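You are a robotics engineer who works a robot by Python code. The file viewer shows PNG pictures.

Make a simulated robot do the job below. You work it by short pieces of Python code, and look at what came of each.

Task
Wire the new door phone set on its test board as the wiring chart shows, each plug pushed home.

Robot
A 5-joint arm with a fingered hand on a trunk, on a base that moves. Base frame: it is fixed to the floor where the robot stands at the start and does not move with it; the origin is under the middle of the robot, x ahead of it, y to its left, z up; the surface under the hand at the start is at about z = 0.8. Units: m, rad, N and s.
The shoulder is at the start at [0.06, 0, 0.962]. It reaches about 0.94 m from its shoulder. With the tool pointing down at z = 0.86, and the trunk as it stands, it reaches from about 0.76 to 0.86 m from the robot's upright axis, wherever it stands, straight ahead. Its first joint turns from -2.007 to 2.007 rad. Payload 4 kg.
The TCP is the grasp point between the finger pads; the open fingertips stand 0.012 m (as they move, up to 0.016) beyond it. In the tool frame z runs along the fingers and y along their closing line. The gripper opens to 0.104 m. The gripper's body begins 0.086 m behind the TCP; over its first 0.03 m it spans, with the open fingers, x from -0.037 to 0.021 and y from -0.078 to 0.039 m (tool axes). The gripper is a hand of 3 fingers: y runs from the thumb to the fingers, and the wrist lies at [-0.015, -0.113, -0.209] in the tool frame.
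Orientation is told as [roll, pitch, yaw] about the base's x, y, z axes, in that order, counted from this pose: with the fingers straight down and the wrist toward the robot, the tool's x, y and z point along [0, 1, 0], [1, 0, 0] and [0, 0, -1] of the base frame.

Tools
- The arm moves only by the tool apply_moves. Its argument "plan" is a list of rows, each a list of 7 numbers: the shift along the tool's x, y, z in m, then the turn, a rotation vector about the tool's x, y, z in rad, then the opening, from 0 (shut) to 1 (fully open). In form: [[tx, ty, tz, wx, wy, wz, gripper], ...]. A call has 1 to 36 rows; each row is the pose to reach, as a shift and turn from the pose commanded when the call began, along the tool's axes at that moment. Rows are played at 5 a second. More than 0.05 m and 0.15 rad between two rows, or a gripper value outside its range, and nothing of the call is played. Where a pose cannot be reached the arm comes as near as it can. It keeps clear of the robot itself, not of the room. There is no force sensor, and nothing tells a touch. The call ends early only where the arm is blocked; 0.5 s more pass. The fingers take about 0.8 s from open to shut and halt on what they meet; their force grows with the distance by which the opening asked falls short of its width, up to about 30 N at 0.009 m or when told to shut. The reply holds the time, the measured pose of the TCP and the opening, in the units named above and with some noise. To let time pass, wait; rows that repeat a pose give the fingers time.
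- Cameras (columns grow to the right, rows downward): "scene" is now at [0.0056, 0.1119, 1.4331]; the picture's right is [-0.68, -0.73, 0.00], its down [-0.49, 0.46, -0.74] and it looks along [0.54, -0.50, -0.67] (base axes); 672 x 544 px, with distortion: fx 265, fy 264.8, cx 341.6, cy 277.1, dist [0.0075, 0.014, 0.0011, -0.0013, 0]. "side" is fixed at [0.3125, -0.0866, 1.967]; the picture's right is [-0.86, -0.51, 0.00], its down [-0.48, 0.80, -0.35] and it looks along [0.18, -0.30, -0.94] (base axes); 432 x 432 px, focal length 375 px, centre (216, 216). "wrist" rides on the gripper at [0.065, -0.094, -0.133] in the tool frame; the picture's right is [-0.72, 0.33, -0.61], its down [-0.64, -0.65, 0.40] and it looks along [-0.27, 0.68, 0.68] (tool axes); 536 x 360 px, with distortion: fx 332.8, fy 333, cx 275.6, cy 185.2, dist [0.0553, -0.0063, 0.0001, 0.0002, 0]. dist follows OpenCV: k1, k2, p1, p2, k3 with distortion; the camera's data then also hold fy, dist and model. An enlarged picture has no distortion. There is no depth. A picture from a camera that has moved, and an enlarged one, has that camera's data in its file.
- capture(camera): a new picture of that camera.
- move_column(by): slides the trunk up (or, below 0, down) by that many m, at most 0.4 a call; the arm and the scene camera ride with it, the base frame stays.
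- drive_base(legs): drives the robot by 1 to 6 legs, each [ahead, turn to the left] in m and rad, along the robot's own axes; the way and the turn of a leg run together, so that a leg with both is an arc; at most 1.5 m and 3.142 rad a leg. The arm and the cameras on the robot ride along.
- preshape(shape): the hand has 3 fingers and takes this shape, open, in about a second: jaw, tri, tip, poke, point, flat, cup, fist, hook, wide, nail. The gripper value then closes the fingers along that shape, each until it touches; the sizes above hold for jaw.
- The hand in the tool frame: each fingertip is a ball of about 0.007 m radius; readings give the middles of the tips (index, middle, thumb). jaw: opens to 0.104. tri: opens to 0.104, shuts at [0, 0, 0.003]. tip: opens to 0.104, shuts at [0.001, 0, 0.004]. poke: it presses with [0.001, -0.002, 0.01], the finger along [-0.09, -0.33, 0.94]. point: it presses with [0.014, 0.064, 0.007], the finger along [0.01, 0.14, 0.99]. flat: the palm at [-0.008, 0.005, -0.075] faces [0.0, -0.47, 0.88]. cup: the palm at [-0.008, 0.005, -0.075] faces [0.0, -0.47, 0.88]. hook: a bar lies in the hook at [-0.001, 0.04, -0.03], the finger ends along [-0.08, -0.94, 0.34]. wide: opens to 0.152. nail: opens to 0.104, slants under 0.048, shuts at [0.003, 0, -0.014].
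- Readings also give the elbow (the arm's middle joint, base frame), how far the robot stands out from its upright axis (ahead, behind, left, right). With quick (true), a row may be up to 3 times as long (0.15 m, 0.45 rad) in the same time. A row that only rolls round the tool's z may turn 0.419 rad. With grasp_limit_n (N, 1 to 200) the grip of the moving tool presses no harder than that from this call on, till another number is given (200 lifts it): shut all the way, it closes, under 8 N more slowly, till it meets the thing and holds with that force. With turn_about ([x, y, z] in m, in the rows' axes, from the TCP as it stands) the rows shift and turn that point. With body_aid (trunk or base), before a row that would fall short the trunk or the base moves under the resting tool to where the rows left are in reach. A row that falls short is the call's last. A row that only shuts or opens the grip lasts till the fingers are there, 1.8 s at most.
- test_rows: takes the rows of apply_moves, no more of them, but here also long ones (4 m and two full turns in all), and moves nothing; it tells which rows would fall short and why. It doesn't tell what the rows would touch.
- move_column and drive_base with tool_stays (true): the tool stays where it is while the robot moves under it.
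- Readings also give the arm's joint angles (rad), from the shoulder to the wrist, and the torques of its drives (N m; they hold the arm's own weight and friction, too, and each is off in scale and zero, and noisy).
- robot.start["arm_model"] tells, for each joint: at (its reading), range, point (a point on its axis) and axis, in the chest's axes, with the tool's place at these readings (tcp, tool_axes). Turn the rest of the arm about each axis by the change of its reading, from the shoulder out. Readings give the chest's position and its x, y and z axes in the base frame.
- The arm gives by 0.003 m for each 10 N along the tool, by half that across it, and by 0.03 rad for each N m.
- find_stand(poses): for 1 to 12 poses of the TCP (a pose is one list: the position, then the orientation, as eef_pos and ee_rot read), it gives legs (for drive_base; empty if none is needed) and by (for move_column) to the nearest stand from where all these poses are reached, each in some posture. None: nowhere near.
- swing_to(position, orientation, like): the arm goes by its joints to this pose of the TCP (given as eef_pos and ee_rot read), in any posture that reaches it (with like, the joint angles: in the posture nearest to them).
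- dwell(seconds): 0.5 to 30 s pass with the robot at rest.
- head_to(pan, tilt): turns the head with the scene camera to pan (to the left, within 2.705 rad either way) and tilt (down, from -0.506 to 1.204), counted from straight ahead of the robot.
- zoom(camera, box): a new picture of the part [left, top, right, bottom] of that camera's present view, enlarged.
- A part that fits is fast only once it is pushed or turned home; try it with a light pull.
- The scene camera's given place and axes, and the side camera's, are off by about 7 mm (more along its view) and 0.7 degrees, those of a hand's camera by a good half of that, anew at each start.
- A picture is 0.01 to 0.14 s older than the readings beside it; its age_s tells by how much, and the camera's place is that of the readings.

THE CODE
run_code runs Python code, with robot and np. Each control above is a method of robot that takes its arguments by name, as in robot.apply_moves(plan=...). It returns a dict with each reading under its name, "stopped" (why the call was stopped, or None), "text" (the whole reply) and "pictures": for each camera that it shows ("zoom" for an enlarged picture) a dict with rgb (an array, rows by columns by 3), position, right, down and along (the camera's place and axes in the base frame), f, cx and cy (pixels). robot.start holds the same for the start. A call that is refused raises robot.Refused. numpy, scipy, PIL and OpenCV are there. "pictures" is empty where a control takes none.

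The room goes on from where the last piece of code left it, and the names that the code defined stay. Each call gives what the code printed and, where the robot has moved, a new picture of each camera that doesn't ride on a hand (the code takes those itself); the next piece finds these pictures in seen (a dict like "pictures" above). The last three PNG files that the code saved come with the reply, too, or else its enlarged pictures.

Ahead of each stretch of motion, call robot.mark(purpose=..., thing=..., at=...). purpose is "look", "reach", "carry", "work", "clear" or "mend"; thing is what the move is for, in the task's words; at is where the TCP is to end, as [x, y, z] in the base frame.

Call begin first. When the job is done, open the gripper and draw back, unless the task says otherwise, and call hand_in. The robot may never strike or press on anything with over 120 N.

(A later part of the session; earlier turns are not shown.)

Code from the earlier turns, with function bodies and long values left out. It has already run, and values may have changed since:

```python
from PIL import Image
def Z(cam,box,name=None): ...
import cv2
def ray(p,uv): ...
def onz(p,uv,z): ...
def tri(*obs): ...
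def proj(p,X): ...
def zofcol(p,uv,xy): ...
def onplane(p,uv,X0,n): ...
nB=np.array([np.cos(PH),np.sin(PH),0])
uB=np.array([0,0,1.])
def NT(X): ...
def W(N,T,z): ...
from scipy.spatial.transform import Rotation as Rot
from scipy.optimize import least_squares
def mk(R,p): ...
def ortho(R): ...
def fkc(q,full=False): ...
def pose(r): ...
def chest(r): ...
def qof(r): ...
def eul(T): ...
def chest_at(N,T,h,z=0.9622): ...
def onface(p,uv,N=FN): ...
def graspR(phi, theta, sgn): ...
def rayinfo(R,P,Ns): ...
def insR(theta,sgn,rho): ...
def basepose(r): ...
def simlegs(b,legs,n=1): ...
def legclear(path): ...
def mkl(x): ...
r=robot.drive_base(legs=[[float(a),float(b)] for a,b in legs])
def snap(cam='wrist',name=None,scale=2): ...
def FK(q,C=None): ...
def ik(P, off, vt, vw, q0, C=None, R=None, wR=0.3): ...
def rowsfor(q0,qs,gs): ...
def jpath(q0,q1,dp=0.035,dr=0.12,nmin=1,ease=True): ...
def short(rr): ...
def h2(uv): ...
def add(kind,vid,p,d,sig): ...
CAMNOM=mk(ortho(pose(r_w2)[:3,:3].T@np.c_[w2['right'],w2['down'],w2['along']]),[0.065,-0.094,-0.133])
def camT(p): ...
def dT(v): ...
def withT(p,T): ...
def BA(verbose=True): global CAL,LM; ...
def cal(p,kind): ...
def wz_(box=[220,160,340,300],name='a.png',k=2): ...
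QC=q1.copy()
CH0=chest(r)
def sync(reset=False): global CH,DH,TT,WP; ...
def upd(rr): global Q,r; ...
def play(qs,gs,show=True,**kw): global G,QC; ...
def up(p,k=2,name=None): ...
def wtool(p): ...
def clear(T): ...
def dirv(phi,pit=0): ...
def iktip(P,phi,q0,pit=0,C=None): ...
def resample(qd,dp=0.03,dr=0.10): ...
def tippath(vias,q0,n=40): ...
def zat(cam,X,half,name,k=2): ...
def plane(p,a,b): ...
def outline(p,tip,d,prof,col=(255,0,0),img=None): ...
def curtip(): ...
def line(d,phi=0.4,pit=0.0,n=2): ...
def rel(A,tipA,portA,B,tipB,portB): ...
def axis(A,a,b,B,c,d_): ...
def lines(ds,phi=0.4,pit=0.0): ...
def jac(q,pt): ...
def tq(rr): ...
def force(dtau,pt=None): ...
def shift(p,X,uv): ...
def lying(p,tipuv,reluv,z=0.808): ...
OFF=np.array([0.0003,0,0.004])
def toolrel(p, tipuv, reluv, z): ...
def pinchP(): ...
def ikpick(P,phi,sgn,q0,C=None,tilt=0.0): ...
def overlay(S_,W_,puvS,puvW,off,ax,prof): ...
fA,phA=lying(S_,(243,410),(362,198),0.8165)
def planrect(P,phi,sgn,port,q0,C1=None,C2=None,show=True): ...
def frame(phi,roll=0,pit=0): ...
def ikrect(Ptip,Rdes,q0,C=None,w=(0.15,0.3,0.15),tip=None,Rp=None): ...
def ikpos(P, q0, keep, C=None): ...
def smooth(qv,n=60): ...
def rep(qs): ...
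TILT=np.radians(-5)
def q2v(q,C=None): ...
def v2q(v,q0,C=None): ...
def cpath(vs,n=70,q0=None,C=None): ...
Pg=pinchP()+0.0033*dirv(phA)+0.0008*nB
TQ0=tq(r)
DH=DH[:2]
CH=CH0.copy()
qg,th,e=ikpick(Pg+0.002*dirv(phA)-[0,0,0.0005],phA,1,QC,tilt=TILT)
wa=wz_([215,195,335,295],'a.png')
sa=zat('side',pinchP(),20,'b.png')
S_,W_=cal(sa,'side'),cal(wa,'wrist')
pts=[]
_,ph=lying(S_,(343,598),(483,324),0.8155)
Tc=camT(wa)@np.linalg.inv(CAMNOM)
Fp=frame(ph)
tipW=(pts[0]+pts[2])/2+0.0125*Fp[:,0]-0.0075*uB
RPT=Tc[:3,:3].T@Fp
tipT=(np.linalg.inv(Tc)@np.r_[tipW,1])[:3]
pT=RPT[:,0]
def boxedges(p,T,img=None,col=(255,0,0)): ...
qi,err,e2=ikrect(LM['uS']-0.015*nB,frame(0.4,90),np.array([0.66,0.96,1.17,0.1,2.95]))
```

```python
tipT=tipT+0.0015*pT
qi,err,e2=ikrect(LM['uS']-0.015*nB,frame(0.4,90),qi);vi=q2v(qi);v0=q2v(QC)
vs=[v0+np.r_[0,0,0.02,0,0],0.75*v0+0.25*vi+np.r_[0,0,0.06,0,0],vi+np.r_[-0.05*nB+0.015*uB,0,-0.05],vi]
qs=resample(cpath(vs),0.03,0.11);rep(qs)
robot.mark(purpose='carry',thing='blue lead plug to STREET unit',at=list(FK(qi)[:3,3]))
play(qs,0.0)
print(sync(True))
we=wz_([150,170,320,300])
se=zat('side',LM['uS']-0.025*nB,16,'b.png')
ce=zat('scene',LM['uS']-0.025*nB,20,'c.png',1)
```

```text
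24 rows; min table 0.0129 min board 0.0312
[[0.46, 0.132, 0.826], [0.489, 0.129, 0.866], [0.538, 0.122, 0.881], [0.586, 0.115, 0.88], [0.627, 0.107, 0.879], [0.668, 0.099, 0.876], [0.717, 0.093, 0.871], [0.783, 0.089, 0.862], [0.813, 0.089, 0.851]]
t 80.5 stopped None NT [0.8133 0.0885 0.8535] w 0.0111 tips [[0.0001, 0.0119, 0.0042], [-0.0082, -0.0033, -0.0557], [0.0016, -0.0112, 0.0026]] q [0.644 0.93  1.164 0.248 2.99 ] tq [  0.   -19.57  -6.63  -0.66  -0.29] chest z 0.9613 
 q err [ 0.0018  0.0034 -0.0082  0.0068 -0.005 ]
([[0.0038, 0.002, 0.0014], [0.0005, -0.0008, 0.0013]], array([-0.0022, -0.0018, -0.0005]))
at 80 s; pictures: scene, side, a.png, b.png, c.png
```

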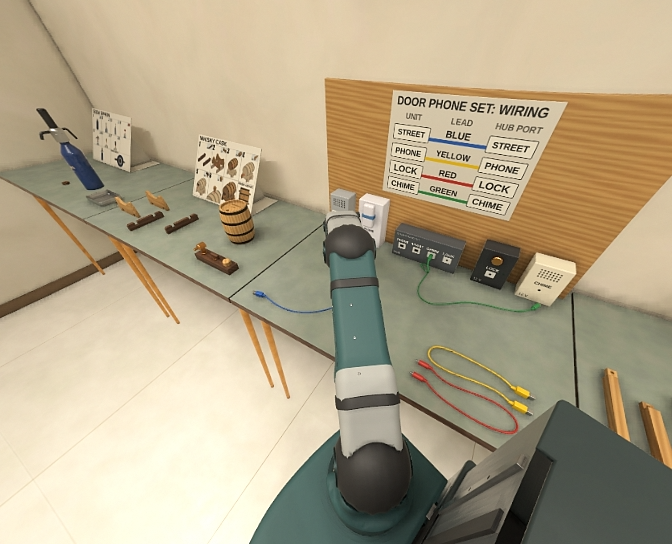

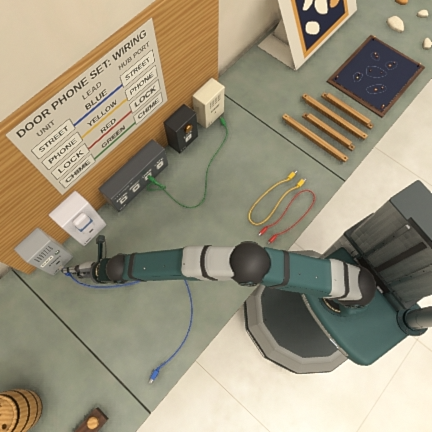

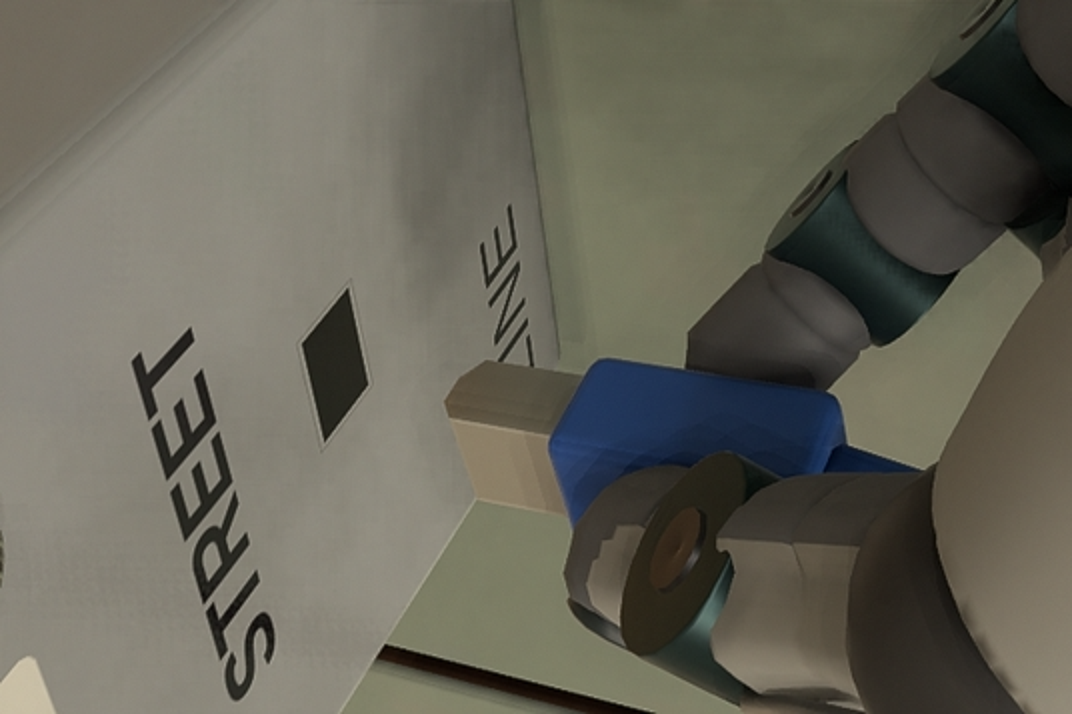

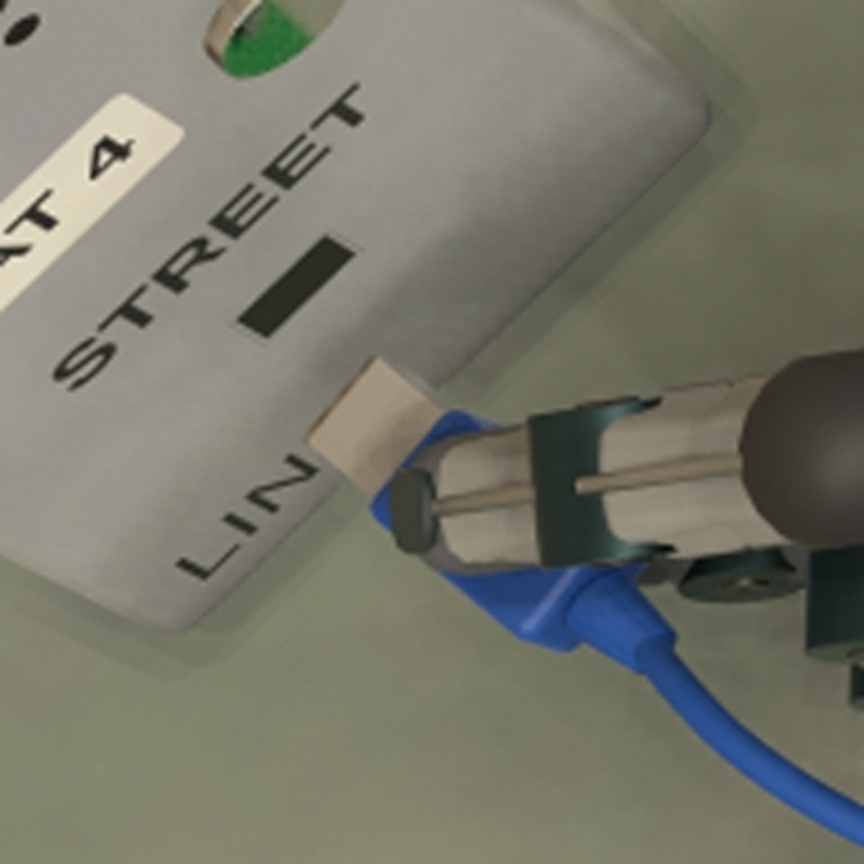

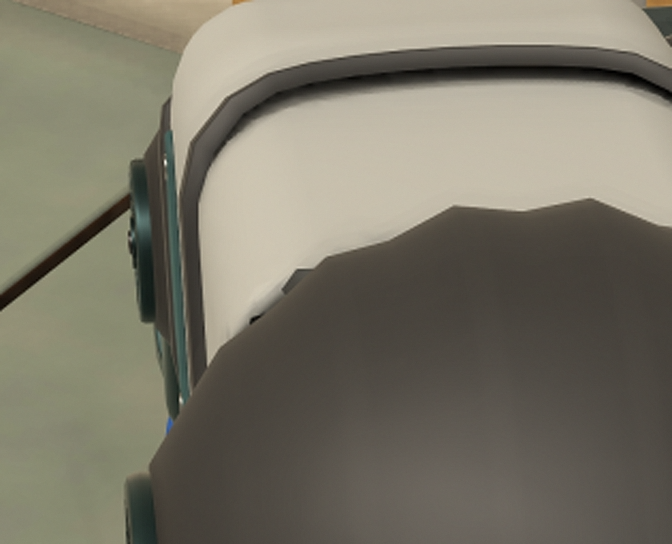

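```python
HW,HH,CHF=0.006,0.004,0.0018
def fitrect(cams,portobs,ptobs,lnobs,X0,show=True,dims=None):
    # cams: list of pictures; portobs[i]: corners TR,BR,BL,TL (or None); ptobs: (cam,model point key,uv); lnobs: (cam,key,uv...)
    F0=frame(0.4)
    def model(hw,hh):
        P={'RT':(-CHF,-hw,hh),'RB':(-CHF,-hw,-hh),'LT':(-CHF,hw,hh),'LB':(-CHF,hw,-hh),'REL':(-0.0485,0,0)}
        L={'RT':(-hw,hh),'RB':(-hw,-hh),'LT':(hw,hh),'LB':(hw,-hh),'AX':(0,0),'bRB':(-0.0075,-0.0055),'bLT':(0.0075,0.0055),'bRT':(-0.0075,0.0055),'bLB':(0.0075,-0.0055)}
        return P,L
    def un(x):
        cs=[cams[0]]+[withT(c,camT(c)@dT(np.r_[x[13+2*i:15+2*i],0,0,0,0])) for i,c in enumerate(cams[1:])]
        return x[:3],x[3:5],mk(F0@Rot.from_rotvec(x[8:11]).as_matrix(),x[:3]+F0@x[5:8]),x[11:13],cs
    def f(x):
        c,(pw,ph),T,(hw,hh),cs=un(x);P,L=model(hw,hh);e=[]
        for cam,po in zip(cs,portobs):
            for uv,(a,b) in zip(po,[(-1,1),(-1,-1),(1,-1),(1,1)]):
                if uv is not None: e+=list(proj(cam,c+F0@[0,a*pw,b*ph])-uv)
        for i,k,uv in ptobs: e+=list((proj(cs[i],(T@np.r_[P[k],1])[:3])-uv)*(0.5 if k=='REL' else 1))
        for i,k,uv in lnobs:
            A,B=[proj(cs[i],(T@np.r_[s_,L[k],1])[:3]) for s_ in (0,-0.04)];t=(B-A)/np.linalg.norm(B-A)
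            e.append((t[0]*(uv[1]-A[1])-t[1]*(uv[0]-A[0]))*(0.5 if k[0]=='b' else 1))
        e+=list(x[13:]/0.002)+[(hw-HW)/1e-4,(hh-HH)/1e-4,(pw-0.0065)/3e-4,(ph-0.0045)/3e-4]
        return np.array(e)
    s=least_squares(f,np.r_[X0,0.0065,0.0045,-0.01,0,0,0,0,0,HW,HH,np.zeros(2*len(cams)-2)],x_scale=0.001)
    c,pd,T,md,cs=un(s.x)
    print('port',NT(c),'size',pd*2000,'metal',md*2000,'rms',np.sqrt(np.mean(s.fun**2)).round(2))
    print('port-tip mm',(-s.x[5:8]*1000).round(2),'roll,pitch(down+),yaw',np.degrees(s.x[8:11]).round(1))
    if show:
        for cam,nm in zip(cs,('a.png','b.png','c.png')):
            Image.fromarray(boxedges(cam,T@mk(Rot.from_rotvec([np.pi/2,0,0]).as_matrix(),[0,0,0]))).save(nm)
    return -s.x[5:8],T
S_,W_=cal(se,'side'),cal(we,'wrist')
d,Tp=fitrect([W_,S_],[[(302,345),(349,289),(370,384),(324,441)],[(329,236),(355,253),(266,338),(238,320)]],
 [(0,'RB',(486,361)),(0,'RT',(447,416)),(0,'LT',(478,498)),(1,'RT',(378,360)),(1,'LT',(310,440)),(1,'REL',(655,655))],
 [(0,'RB',(580,376)),(0,'RT',(553,437)),(0,'LT',(567,516)),(1,'RT',(440,408)),(1,'LT',(374,494)),(0,'bRB',(610,359)),(0,'bRB',(825,392))],LM['uS'])
```

```text
port [0.8603 0.0946 0.85  ] size [12.8929  8.9302] metal [11.5014  7.92  ] rms 1.23
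port-tip mm [14.49 -4.12 -0.83] roll,pitch(down+),yaw [-5.2  2.6  4.4]
at 80 s; pictures: a.png, b.png
```

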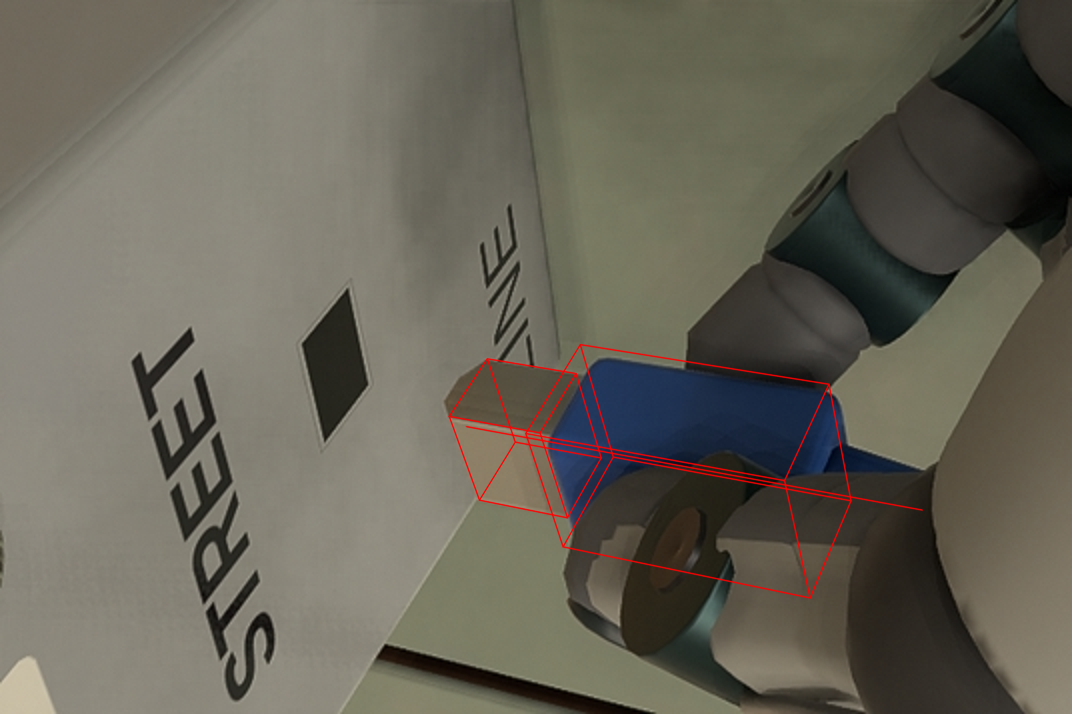

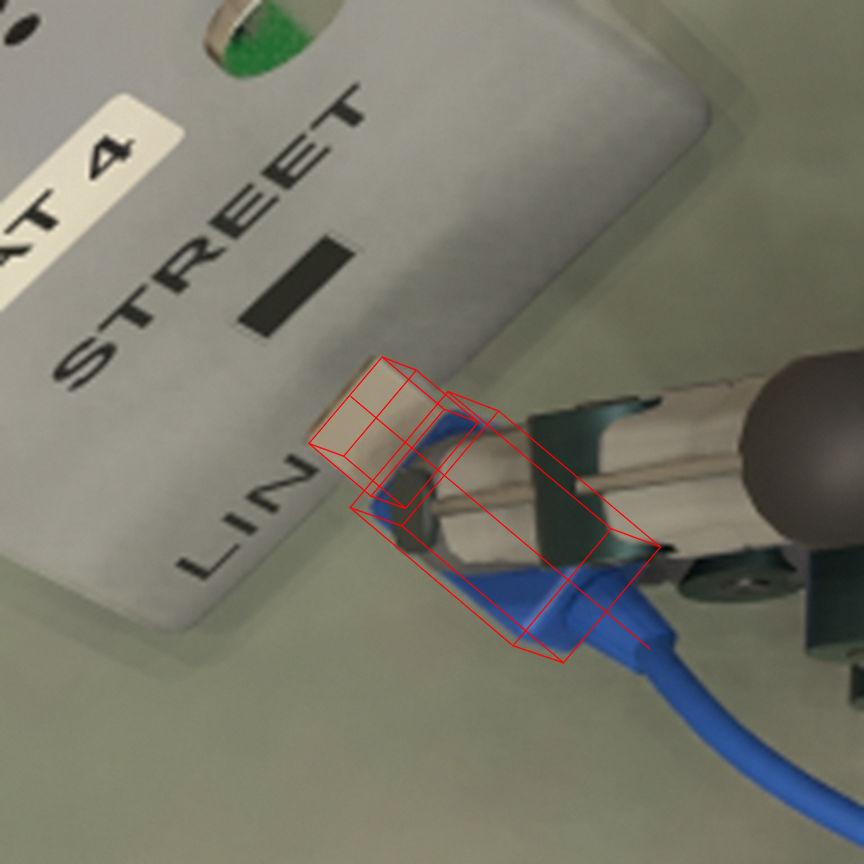

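```python
HW=0.0057
def setplug(Tp,p):
    global RPT,tipT,pT
    Tc=camT(p)@np.linalg.inv(CAMNOM)
    RPT=FK(QC)[:3,:3].T@Tp[:3,:3];pT=RPT[:,0];tipT=(np.linalg.inv(Tc)@Tp[:,3])[:3]
setplug(Tp,we);print(tipT,RPT.T@(tipT-OFF))
def rlines(ds,w=(0.15,0.3,0.15),blend=False):
    P=(FK(QC)@np.r_[tipT,1])[:3];qs=[];q=QC;F0=frame(0.4);Rc=FK(QC)[:3,:3]@RPT
    for k,d in enumerate(ds):
        Rd=F0
        if blend: Rd=Rot.from_rotvec(Rot.from_matrix(F0@Rc.T).as_rotvec()*min(1,(k+1)/max(1,len(ds)-1))).as_matrix()@Rc
        q,err,e=ikrect(P+F0@np.array(d),Rd,q,w=w);qs.append(q);assert e<1e-4
    print('end',q,err,clear(FK(q)));return qs
robot.mark(purpose='work',thing='blue plug into STREET unit',at=list(LM['uS']-0.018*nB))
play(rlines([(0.004,-0.002,-0.0004),(0.009,-0.0041,-0.0008),(0.0128,-0.0041,-0.0008)],blend=True),0.0)
print(sync());TQ0=tq(r)
we=wz_([185,205,295,295])
se=zat('side',LM['uS']-0.015*nB,12,'b.png')
```

```text
[0.0152 0.0011 0.0266] [ 0.027   0.0022 -0.0009]
end [0.6552 0.9483 1.1801 0.1448 2.995 ] [-3.  -0.6  3.6] (np.float64(0.009), 5, np.float64(0.0177), 0)
t 81.5 stopped None NT [0.8262 0.0859 0.8498] w 0.0111 tips [[0.0001, 0.0119, 0.0042], [-0.0082, -0.0033, -0.0557], [0.0016, -0.0112, 0.0026]] q [0.658 0.949 1.178 0.143 2.993] tq [ -0.73 -21.04  -6.19  -0.74  -0.26] chest z 0.9613 
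 q err [ 0.0028  0.0007 -0.0021 -0.0018 -0.002 ]
([[0.0014, -0.0001, 0.0009], [0.001, 0.0002, 0.0002]], array([ 0.0015, -0.0024, -0.0008]))
at 81 s; pictures: scene, side, a.png, b.png
```

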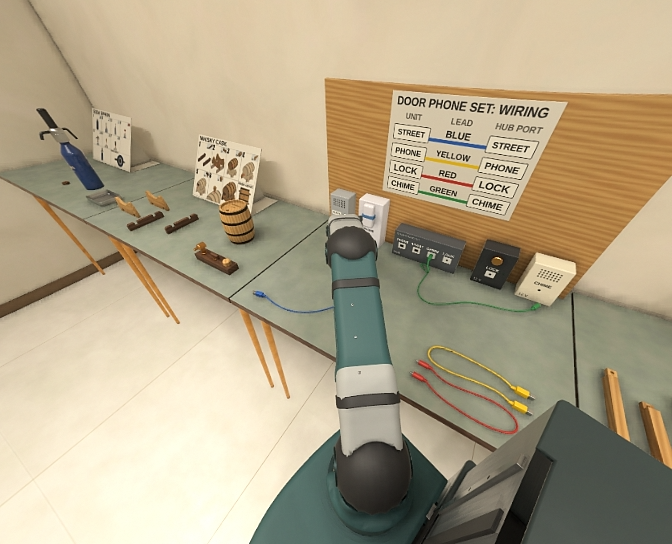

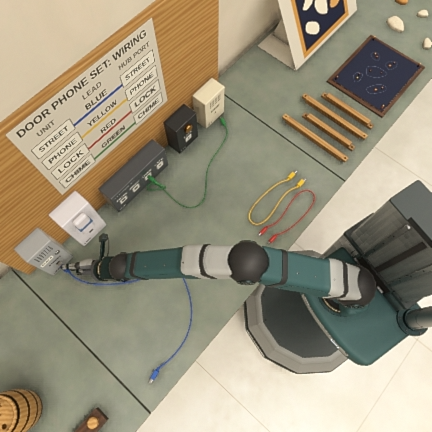

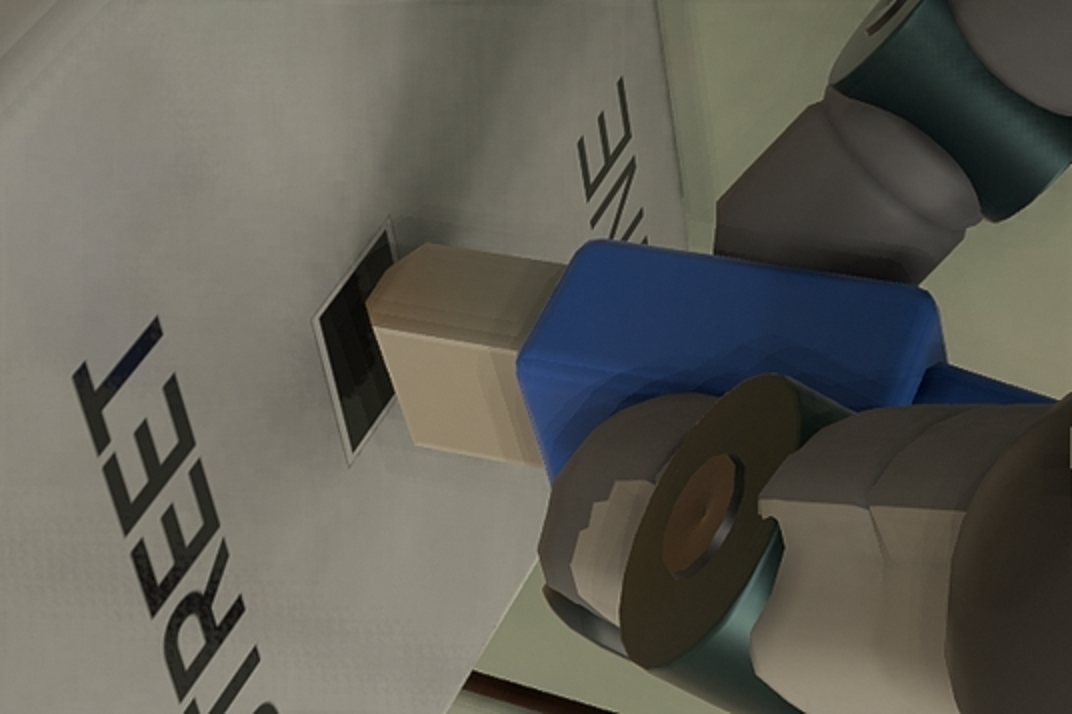

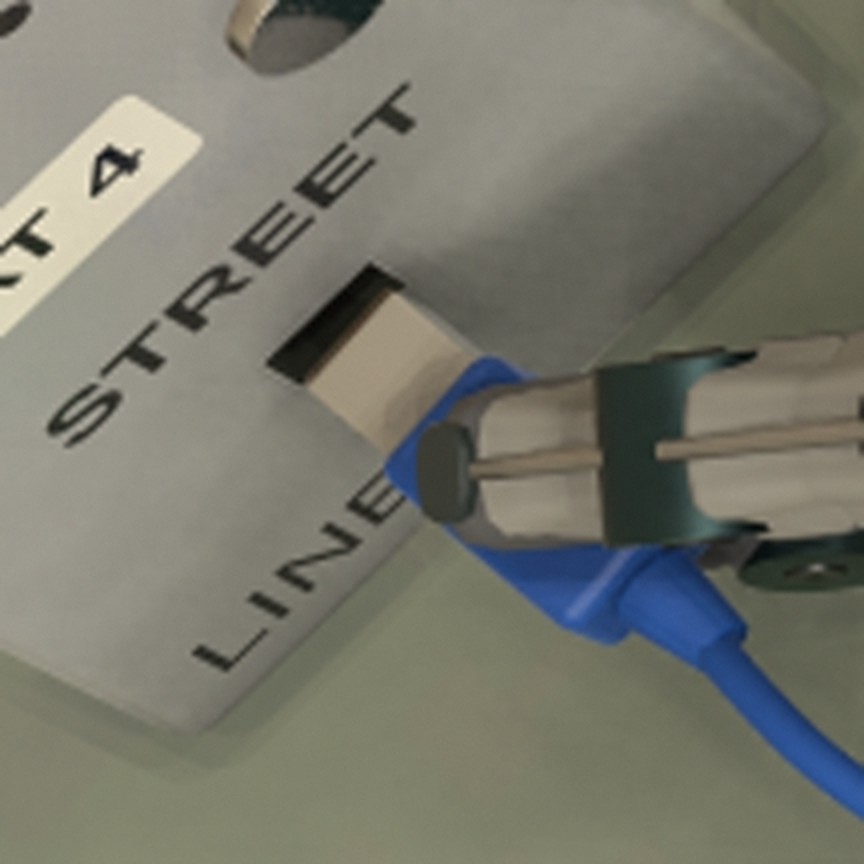

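```python
S_,W_=cal(se,'side'),cal(we,'wrist')
d,Tp=fitrect([W_,S_],[[(318,318),(386,229),None,(351,454)],[(371,263),(404,285),(301,385),(266,362)]],
 [(0,'RB',(428,243)),(0,'RT',(372,324)),(0,'LT',(416,445)),(1,'RT',(395,292)),(1,'LT',(307,387)),(1,'REL',(722,648))],
 [(0,'RB',(560,264)),(0,'RT',(519,352)),(0,'LT',(543,466)),(1,'RT',(478,356)),(1,'LT',(388,454)),(0,'bRB',(605,240)),(0,'bRB',(920,287))],LM['uS'],show=False)
```

```text
port [0.8581 0.0918 0.8508] size [12.8554  9.0746] metal [11.6004  7.8894] rms 1.23
port-tip mm [2.25 0.48 0.39] roll,pitch(down+),yaw [-2.5 -0.4  3.9]
at 81 s; pictures: none, as the robot has not moved
```

```python
play(rlines([(0.001,0.0005,0.0004),(0.003,0.0005,0.0004),(0.005,0.0005,0.0004),(0.0075,0.0006,0.0004)]),0.0,grasp_limit_n=18)
print(sync(),force(tq(r)-TQ0))
we=wz_([185,205,295,295])
se=zat('side',LM['uS']-0.015*nB,12,'b.png')
```

```text
end [0.6598 0.9689 1.1391 0.1651 2.995 ] [-3.  -0.6  3.3] (np.float64(0.009), 5, np.float64(0.0107), 0)
t 83.0 stopped None NT [0.8324 0.0862 0.8499] w 0.0104 tips [[0.0009, 0.0124, 0.0042], [-0.0072, -0.0028, -0.0596], [0.0007, -0.0113, 0.0028]] q [0.661 0.967 1.143 0.162 2.99 ] tq [  0.74 -21.49  -7.48  -1.32  -0.27] chest z 0.9625 
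 q err [ 0.0012 -0.0019  0.0039 -0.0031 -0.005 ]
([[0.0014, 0.0006, -0.0], [-0.0004, 0.0, -0.0001]], array([-0.0008, -0.0036,  0.0017])) [-5.0425 -1.4916  0.1245]
at 83 s; pictures: scene, side, a.png, b.png
```

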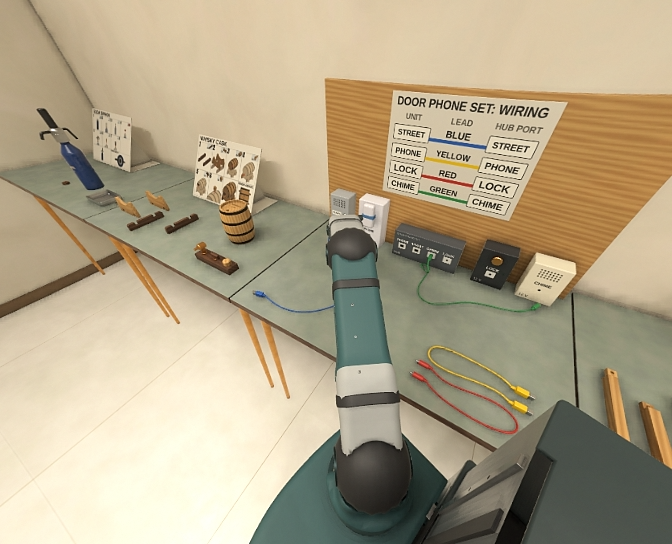

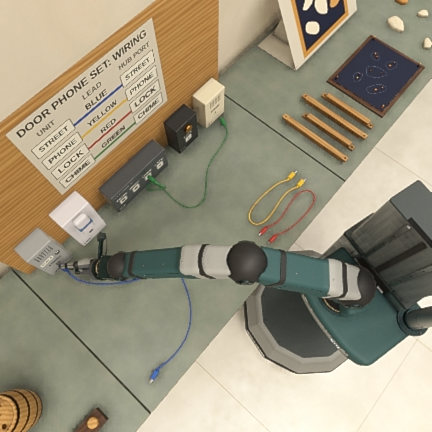

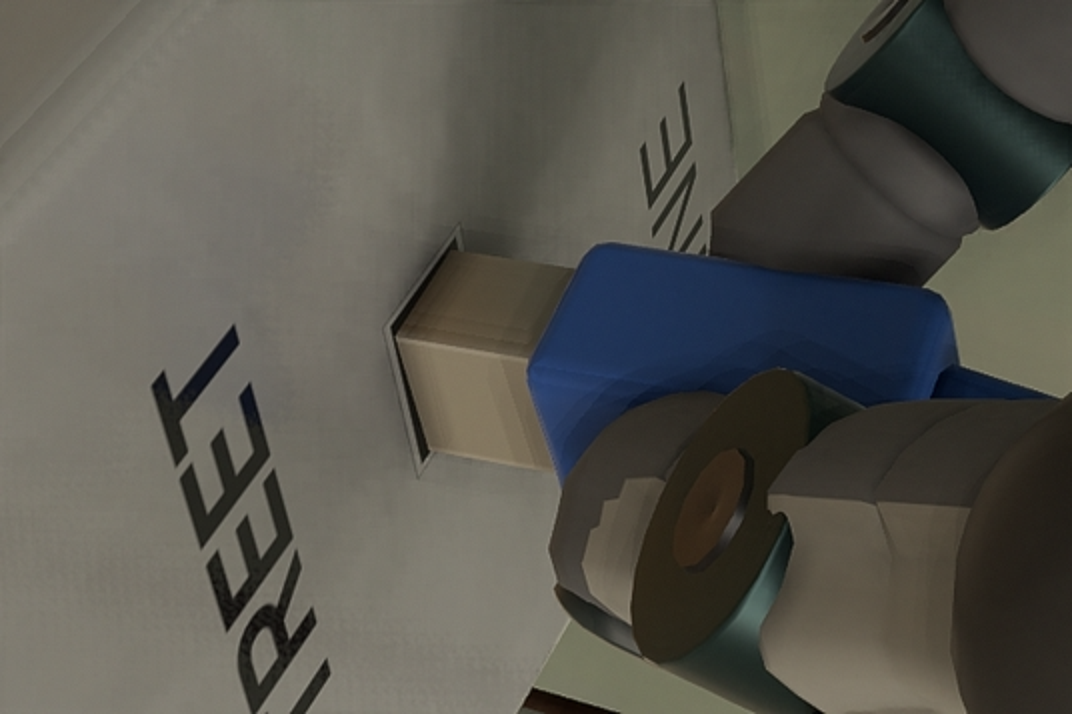

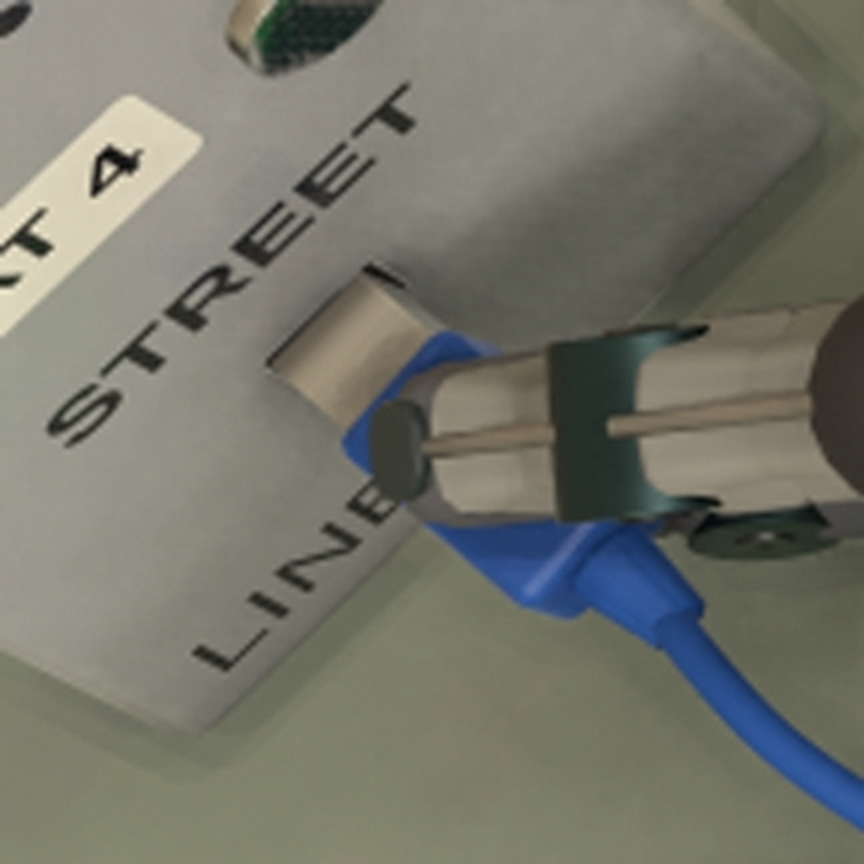

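```python
play(rlines([(0.002,0,0),(0.004,0,0),(0.006,0.0001,0),(0.008,0.0002,0)]),0.0,grasp_limit_n=24)
print(sync(),force(tq(r)-TQ0))
we=wz_([185,205,295,295])
se=zat('side',LM['uS']-0.015*nB,12,'b.png')
```

```text
end [0.6651 0.9917 1.0951 0.1862 2.995 ] [-3.  -0.5  3. ] (np.float64(0.0087), 5, np.float64(0.0031), 0)
t 84.1 stopped None NT [0.8369 0.0867 0.8515] w 0.0098 tips [[0.0009, 0.0113, 0.0035], [-0.0072, -0.0028, -0.0596], [0.0014, -0.01, 0.001]] q [0.665 0.983 1.112 0.18  2.988] tq [  3.33 -21.67  -8.55  -2.02  -0.23] chest z 0.9605 
 q err [-0.0001 -0.0087  0.0169 -0.0062 -0.007 ]
([[-0.001, 0.0014, 0.0024], [-0.0038, 0.0007, 0.0015]], array([-0.004 , -0.0024,  0.004 ])) [-11.8436  -2.5728   0.8042]
at 84 s; pictures: scene, side, a.png, b.png
```

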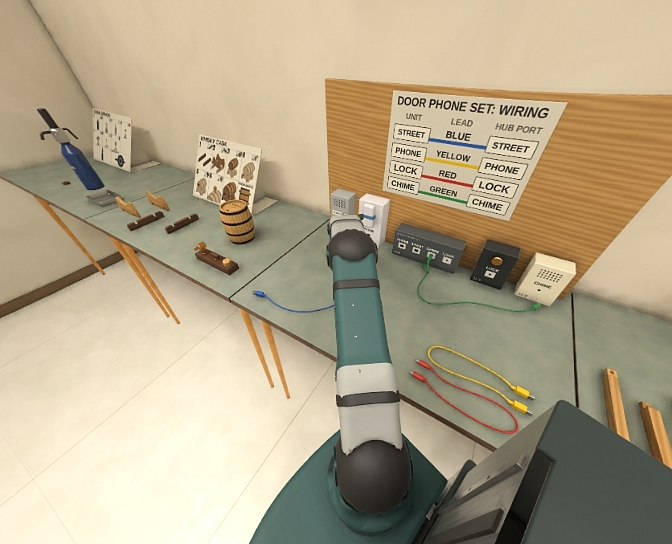

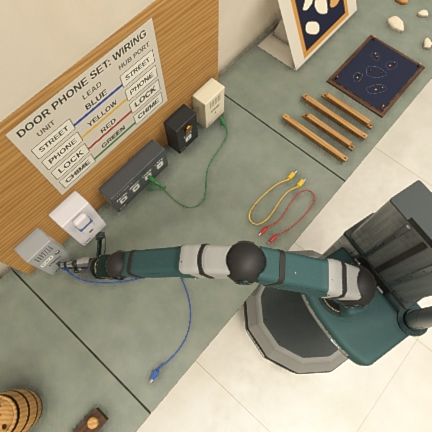

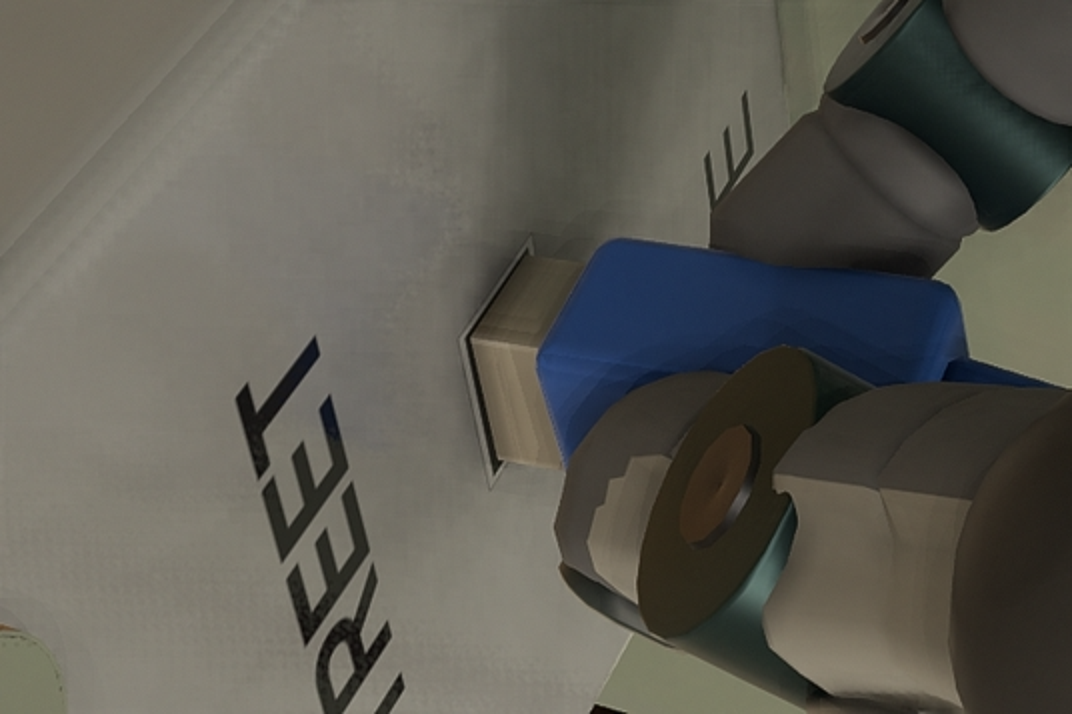

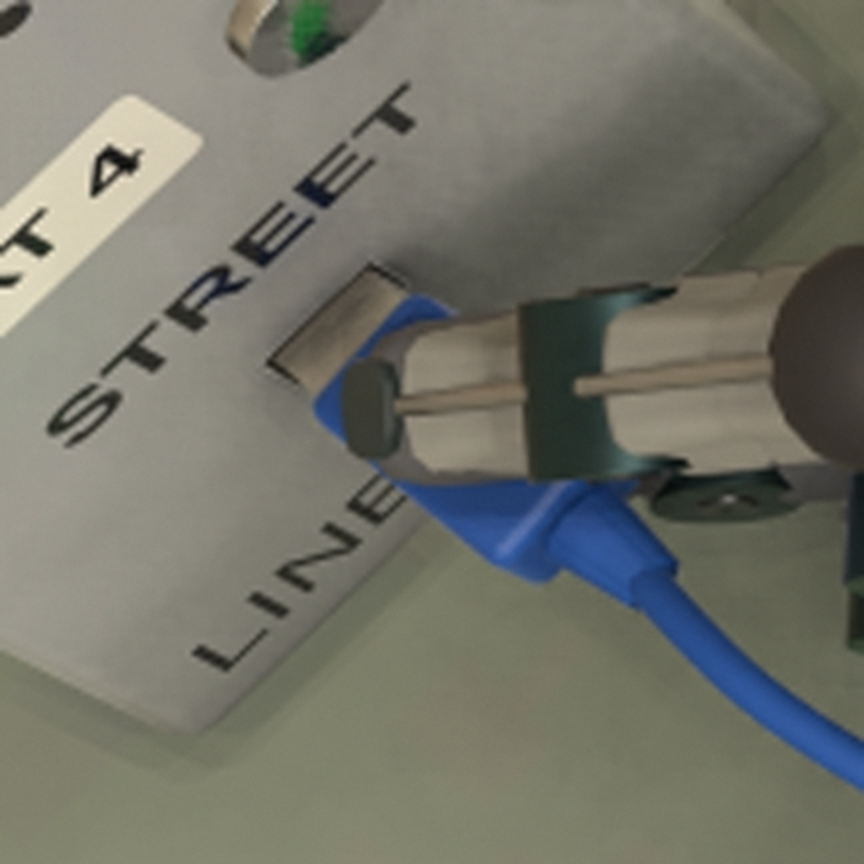

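```python
play(rlines([(0.002,0,0),(0.004,0,0),(0.0065,0,0)]),0.0)
print(sync(),force(tq(r)-TQ0))
we=wz_([185,205,295,295])
se=zat('side',LM['uS']-0.015*nB,12,'b.png')
```

```text
end [0.6695 1.0108 1.0583 0.2039 2.995 ] [-3.  -0.5  2.7] (np.float64(0.009), 5, np.float64(-0.0025), 0)
t 85.1 stopped None NT [0.8402 0.0863 0.8509] w 0.0098 tips [[0.0011, 0.0122, 0.0036], [-0.0072, -0.0028, -0.0596], [0.0007, -0.0088, 0.002]] q [0.668 0.995 1.091 0.192 2.991] tq [  7.69 -21.56 -10.45  -2.7   -0.09] chest z 0.9612 
 q err [-0.0015 -0.0158  0.0327 -0.0119 -0.004 ]
([[-0.006, 0.0024, 0.0015], [-0.007, 0.0007, 0.0009]], array([-0.0017,  0.0006,  0.0047])) [-21.9286  -3.3936   1.9312]
at 85 s; pictures: scene, side, a.png, b.png
```

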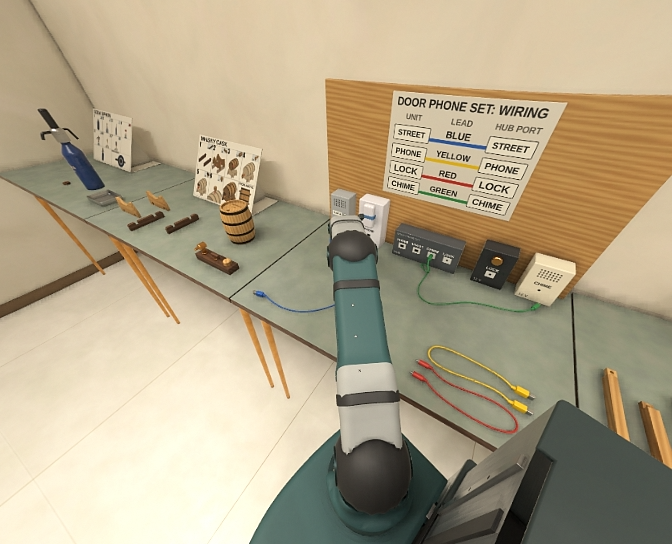

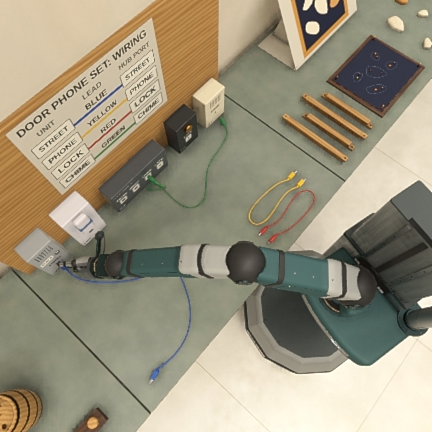

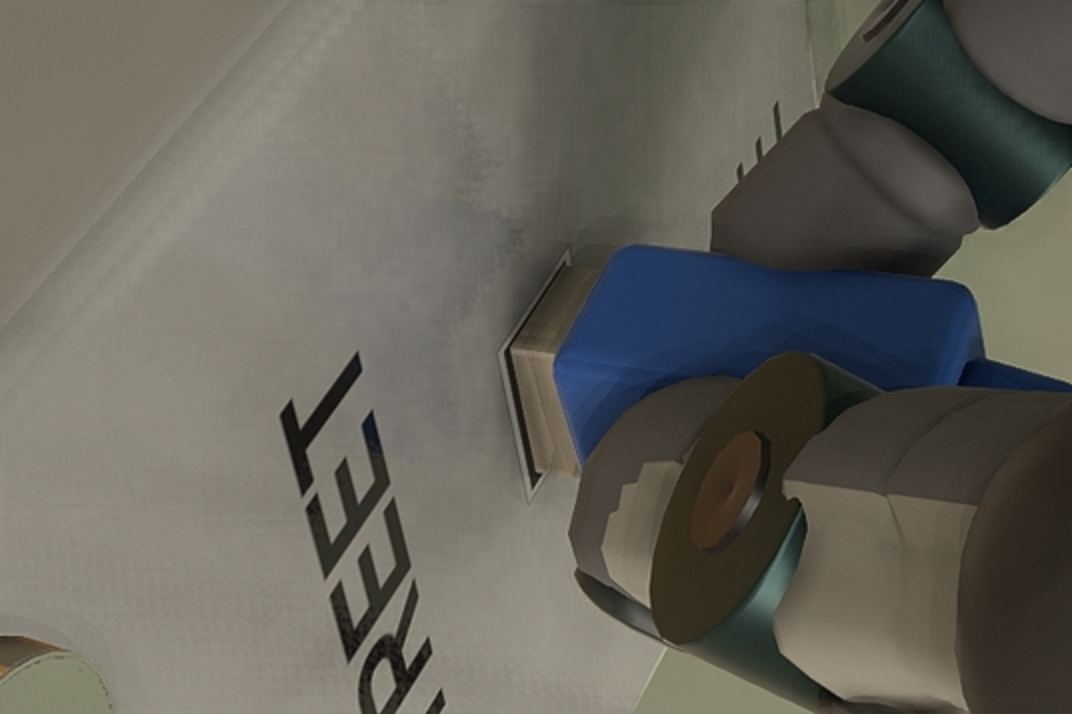

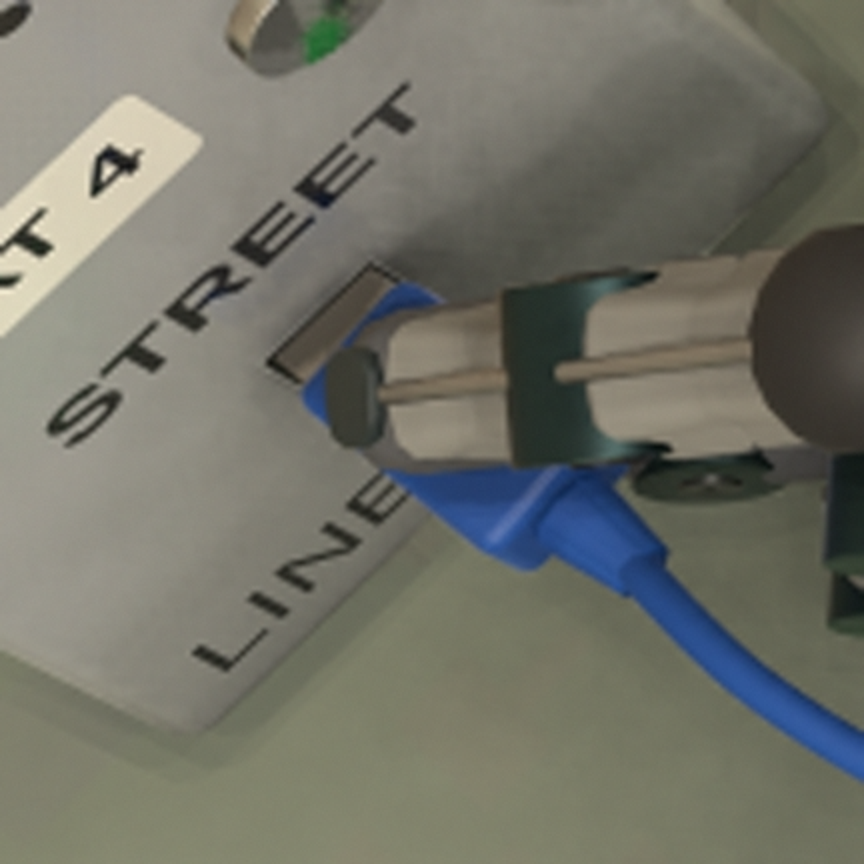

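```python
play(rlines([(-0.004,0,0),(-0.0085,0,0),(-0.009,0,0),(-0.009,0,0),(-0.016,0.001,0),(-0.024,0.002,0),(-0.0285,0.0025,0)]),[0,0,0.15,0.235,0.235,0.235,0.235],grasp_limit_n=12)
print(sync(),force(tq(r)-TQ0))
we=wz_([175,195,305,295])
se=zat('side',LM['uS']-0.02*nB,13,'b.png')
```

```text
end [0.6475 0.9369 1.2008 0.1356 2.995 ] [-3.  -0.6  4. ] (np.float64(0.009), 5, np.float64(0.0281), 0)
t 87.5 stopped None NT [0.8197 0.089  0.8509] w 0.0248 tips [[0.0001, 0.0192, 0.0039], [-0.0096, -0.0038, -0.0474], [0.0, -0.0193, 0.0035]] q [0.649 0.935 1.201 0.136 2.991] tq [  0.25 -19.2   -6.62  -0.64  -0.32] chest z 0.962 
 q err [ 0.0015 -0.0019  0.0002  0.0004 -0.004 ]
([[0.0019, 0.0013, 0.0023], [0.001, 0.0003, 0.0009]], array([-0.0002, -0.0024,  0.0002])) [-5.2836 -2.4756  2.92  ]
at 87 s; pictures: scene, side, a.png, b.png
```

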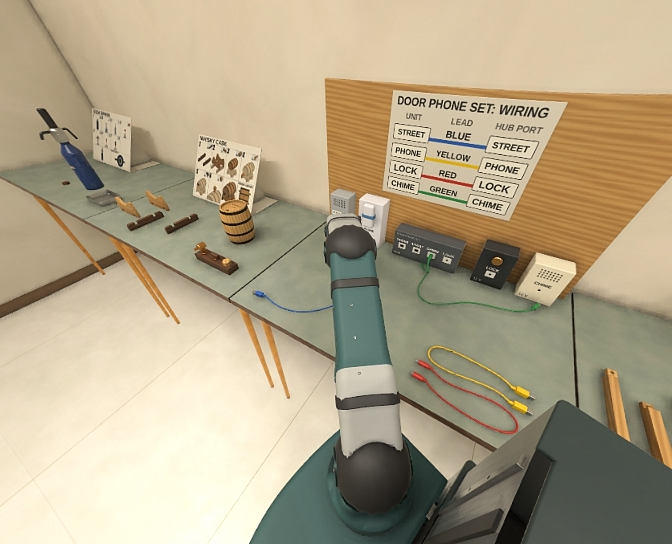

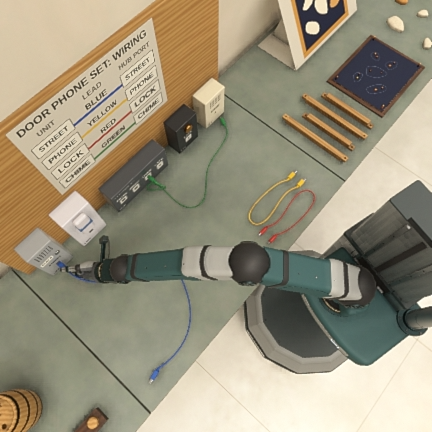

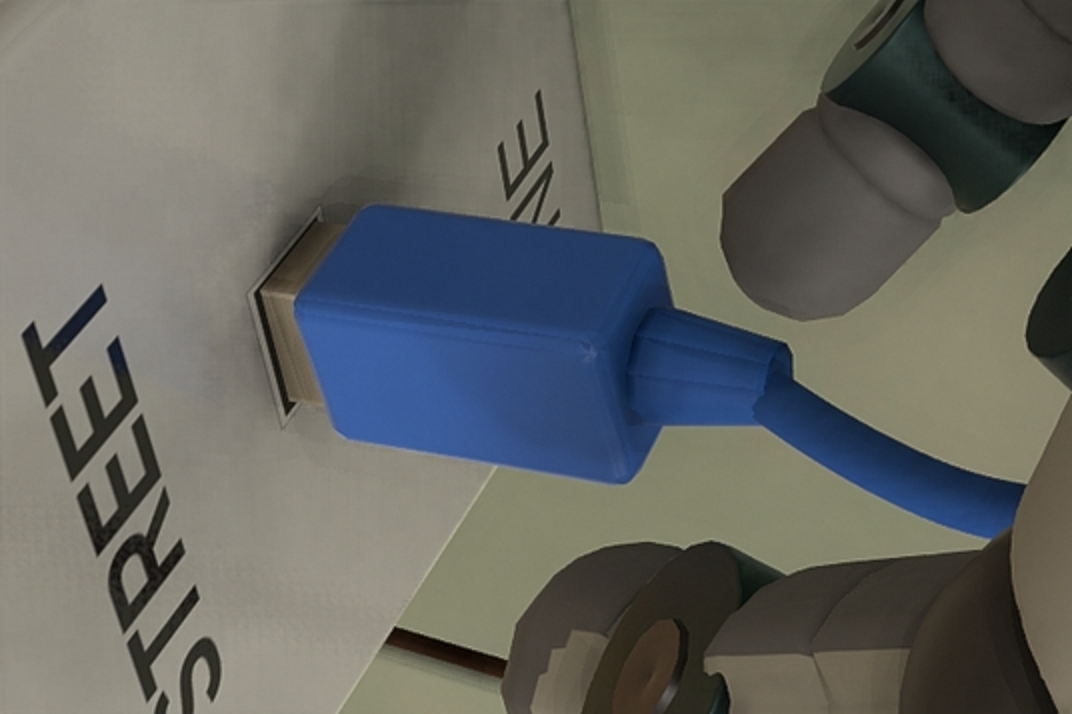

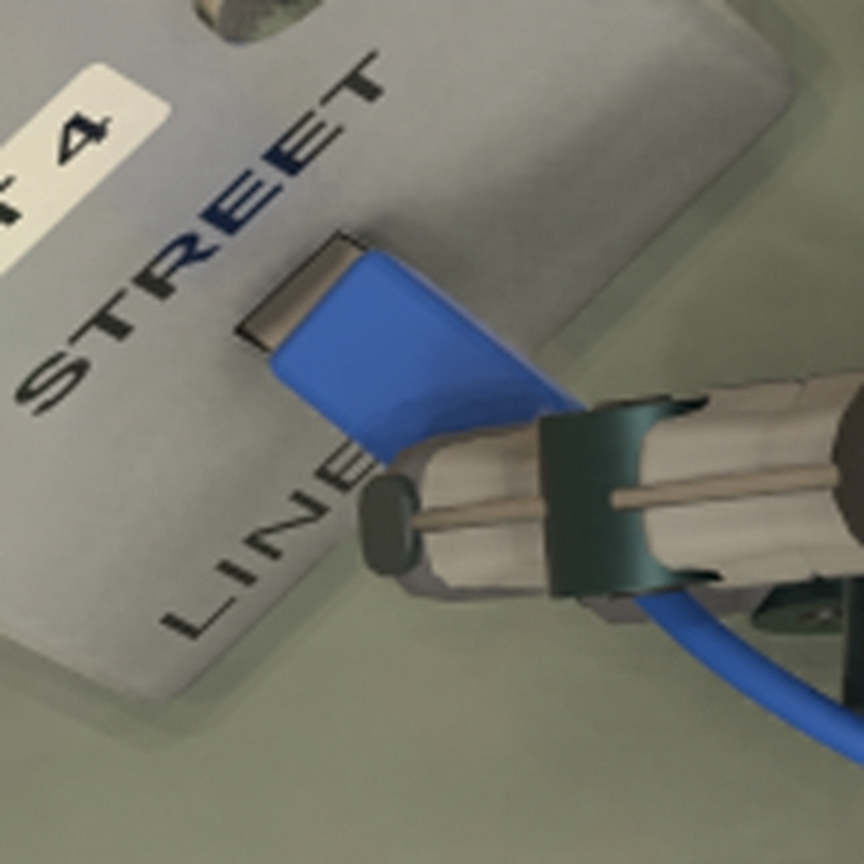

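```python
S_,W_=cal(se,'side'),cal(we,'wrist')
port,e=tri((S_,(302,291)),(W_,(303,316)));print(NT(port),e)
ax=axis(S_,(302,291),(302+230,291+190),W_,(303,316),(777,385))
o,dd=ray(W_,(777,385));A=np.c_[dd,ax];tt=np.linalg.lstsq(A,port-o,rcond=None)[0];rl=o+tt[0]*dd;print('relief end',NT(rl-port)*1000)
th_,e=tri((S_,(462,517)),(W_,(640,680)));print('thumb',NT(th_-port)*1000,e)
Tc=camT(we)@np.linalg.inv(CAMNOM)
print('pinch',NT((Tc@np.r_[OFF,1])[:3]-port)*1000, 'from thumb',NT(th_+0.0197*Tc[:3,1]-port)*1000,NT(Tc[:3,1]))
```

```text
[0.8568 0.0919 0.8522] [0.0015, 0.0015]
yaw,pitch [4.8 2.1]
relief end [-37.3993  -3.1472  -1.4001]
thumb [-37.7498   1.9776  21.122 ] [0.0012, 0.0012]
pinch [-33.1249   0.6566  -0.1793] from thumb [-37.1128  -0.4572   1.5834] [ 0.0323 -0.1236 -0.9918]
at 87 s; pictures: none, as the robot has not moved
```

```python
play(rlines([(0.0008,-0.0026,-0.0021)]*6),[0.235,0,0,0,0,0],grasp_limit_n=12)
TQ0=tq(r)
we=wz_([175,195,305,295],'c.png')
play(rlines([(0.001,0.0014,0.0007),(0.003,0.0026,0.0013),(0.006,0.0027,0.0013),(0.009,0.0027,0.0013)]),0.0)
print(sync(),force(tq(r)-TQ0))
we=wz_([175,195,305,295])
se=zat('side',LM['uS']-0.02*nB,13,'b.png')
```

```text
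end [0.6505 0.9375 1.2062 0.1295 2.995 ] [-3.  -0.6  3.8] (np.float64(0.0072), 5, np.float64(0.0273), 0)
t 89.8 stopped None NT [0.8205 0.0864 0.8491] w 0.0009 tips [[0.0013, 0.0061, 0.0058], [-0.007, -0.0051, -0.0566], [-0.0002, -0.0126, 0.0029]] q [0.653 0.935 1.206 0.133 2.99 ] tq [  0.6  -21.33  -7.23  -1.25  -0.22] chest z 0.962 
 q err [ 0.0025 -0.0025 -0.0002  0.0035 -0.005 ]
end [0.6543 0.9641 1.151  0.1582 2.995 ] [-3.  -0.6  3.6] (np.float64(0.0085), 5, np.float64(0.0183), 0)
t 91.1 stopped None NT [0.8212 0.0916 0.8471] w 0.0001 tips [[0.0064, 0.0057, 0.0054], [-0.0076, -0.0018, -0.0584], [0.002, -0.0109, 0.003]] q [0.651 0.955 1.173 0.148 2.993] tq [  9.58 -26.05 -11.95  -3.26  -0.05] chest z 0.9621 
 q err [-0.0033 -0.0091  0.022  -0.0102 -0.002 ]
([[-0.0044, 0.0048, -0.0005], [-0.0068, 0.004, -0.0021]], array([-0.0022,  0.002 ,  0.0041])) [-13.4161   3.5152  -4.4917]
at 91 s; pictures: scene, side, c.png, a.png, b.png
```

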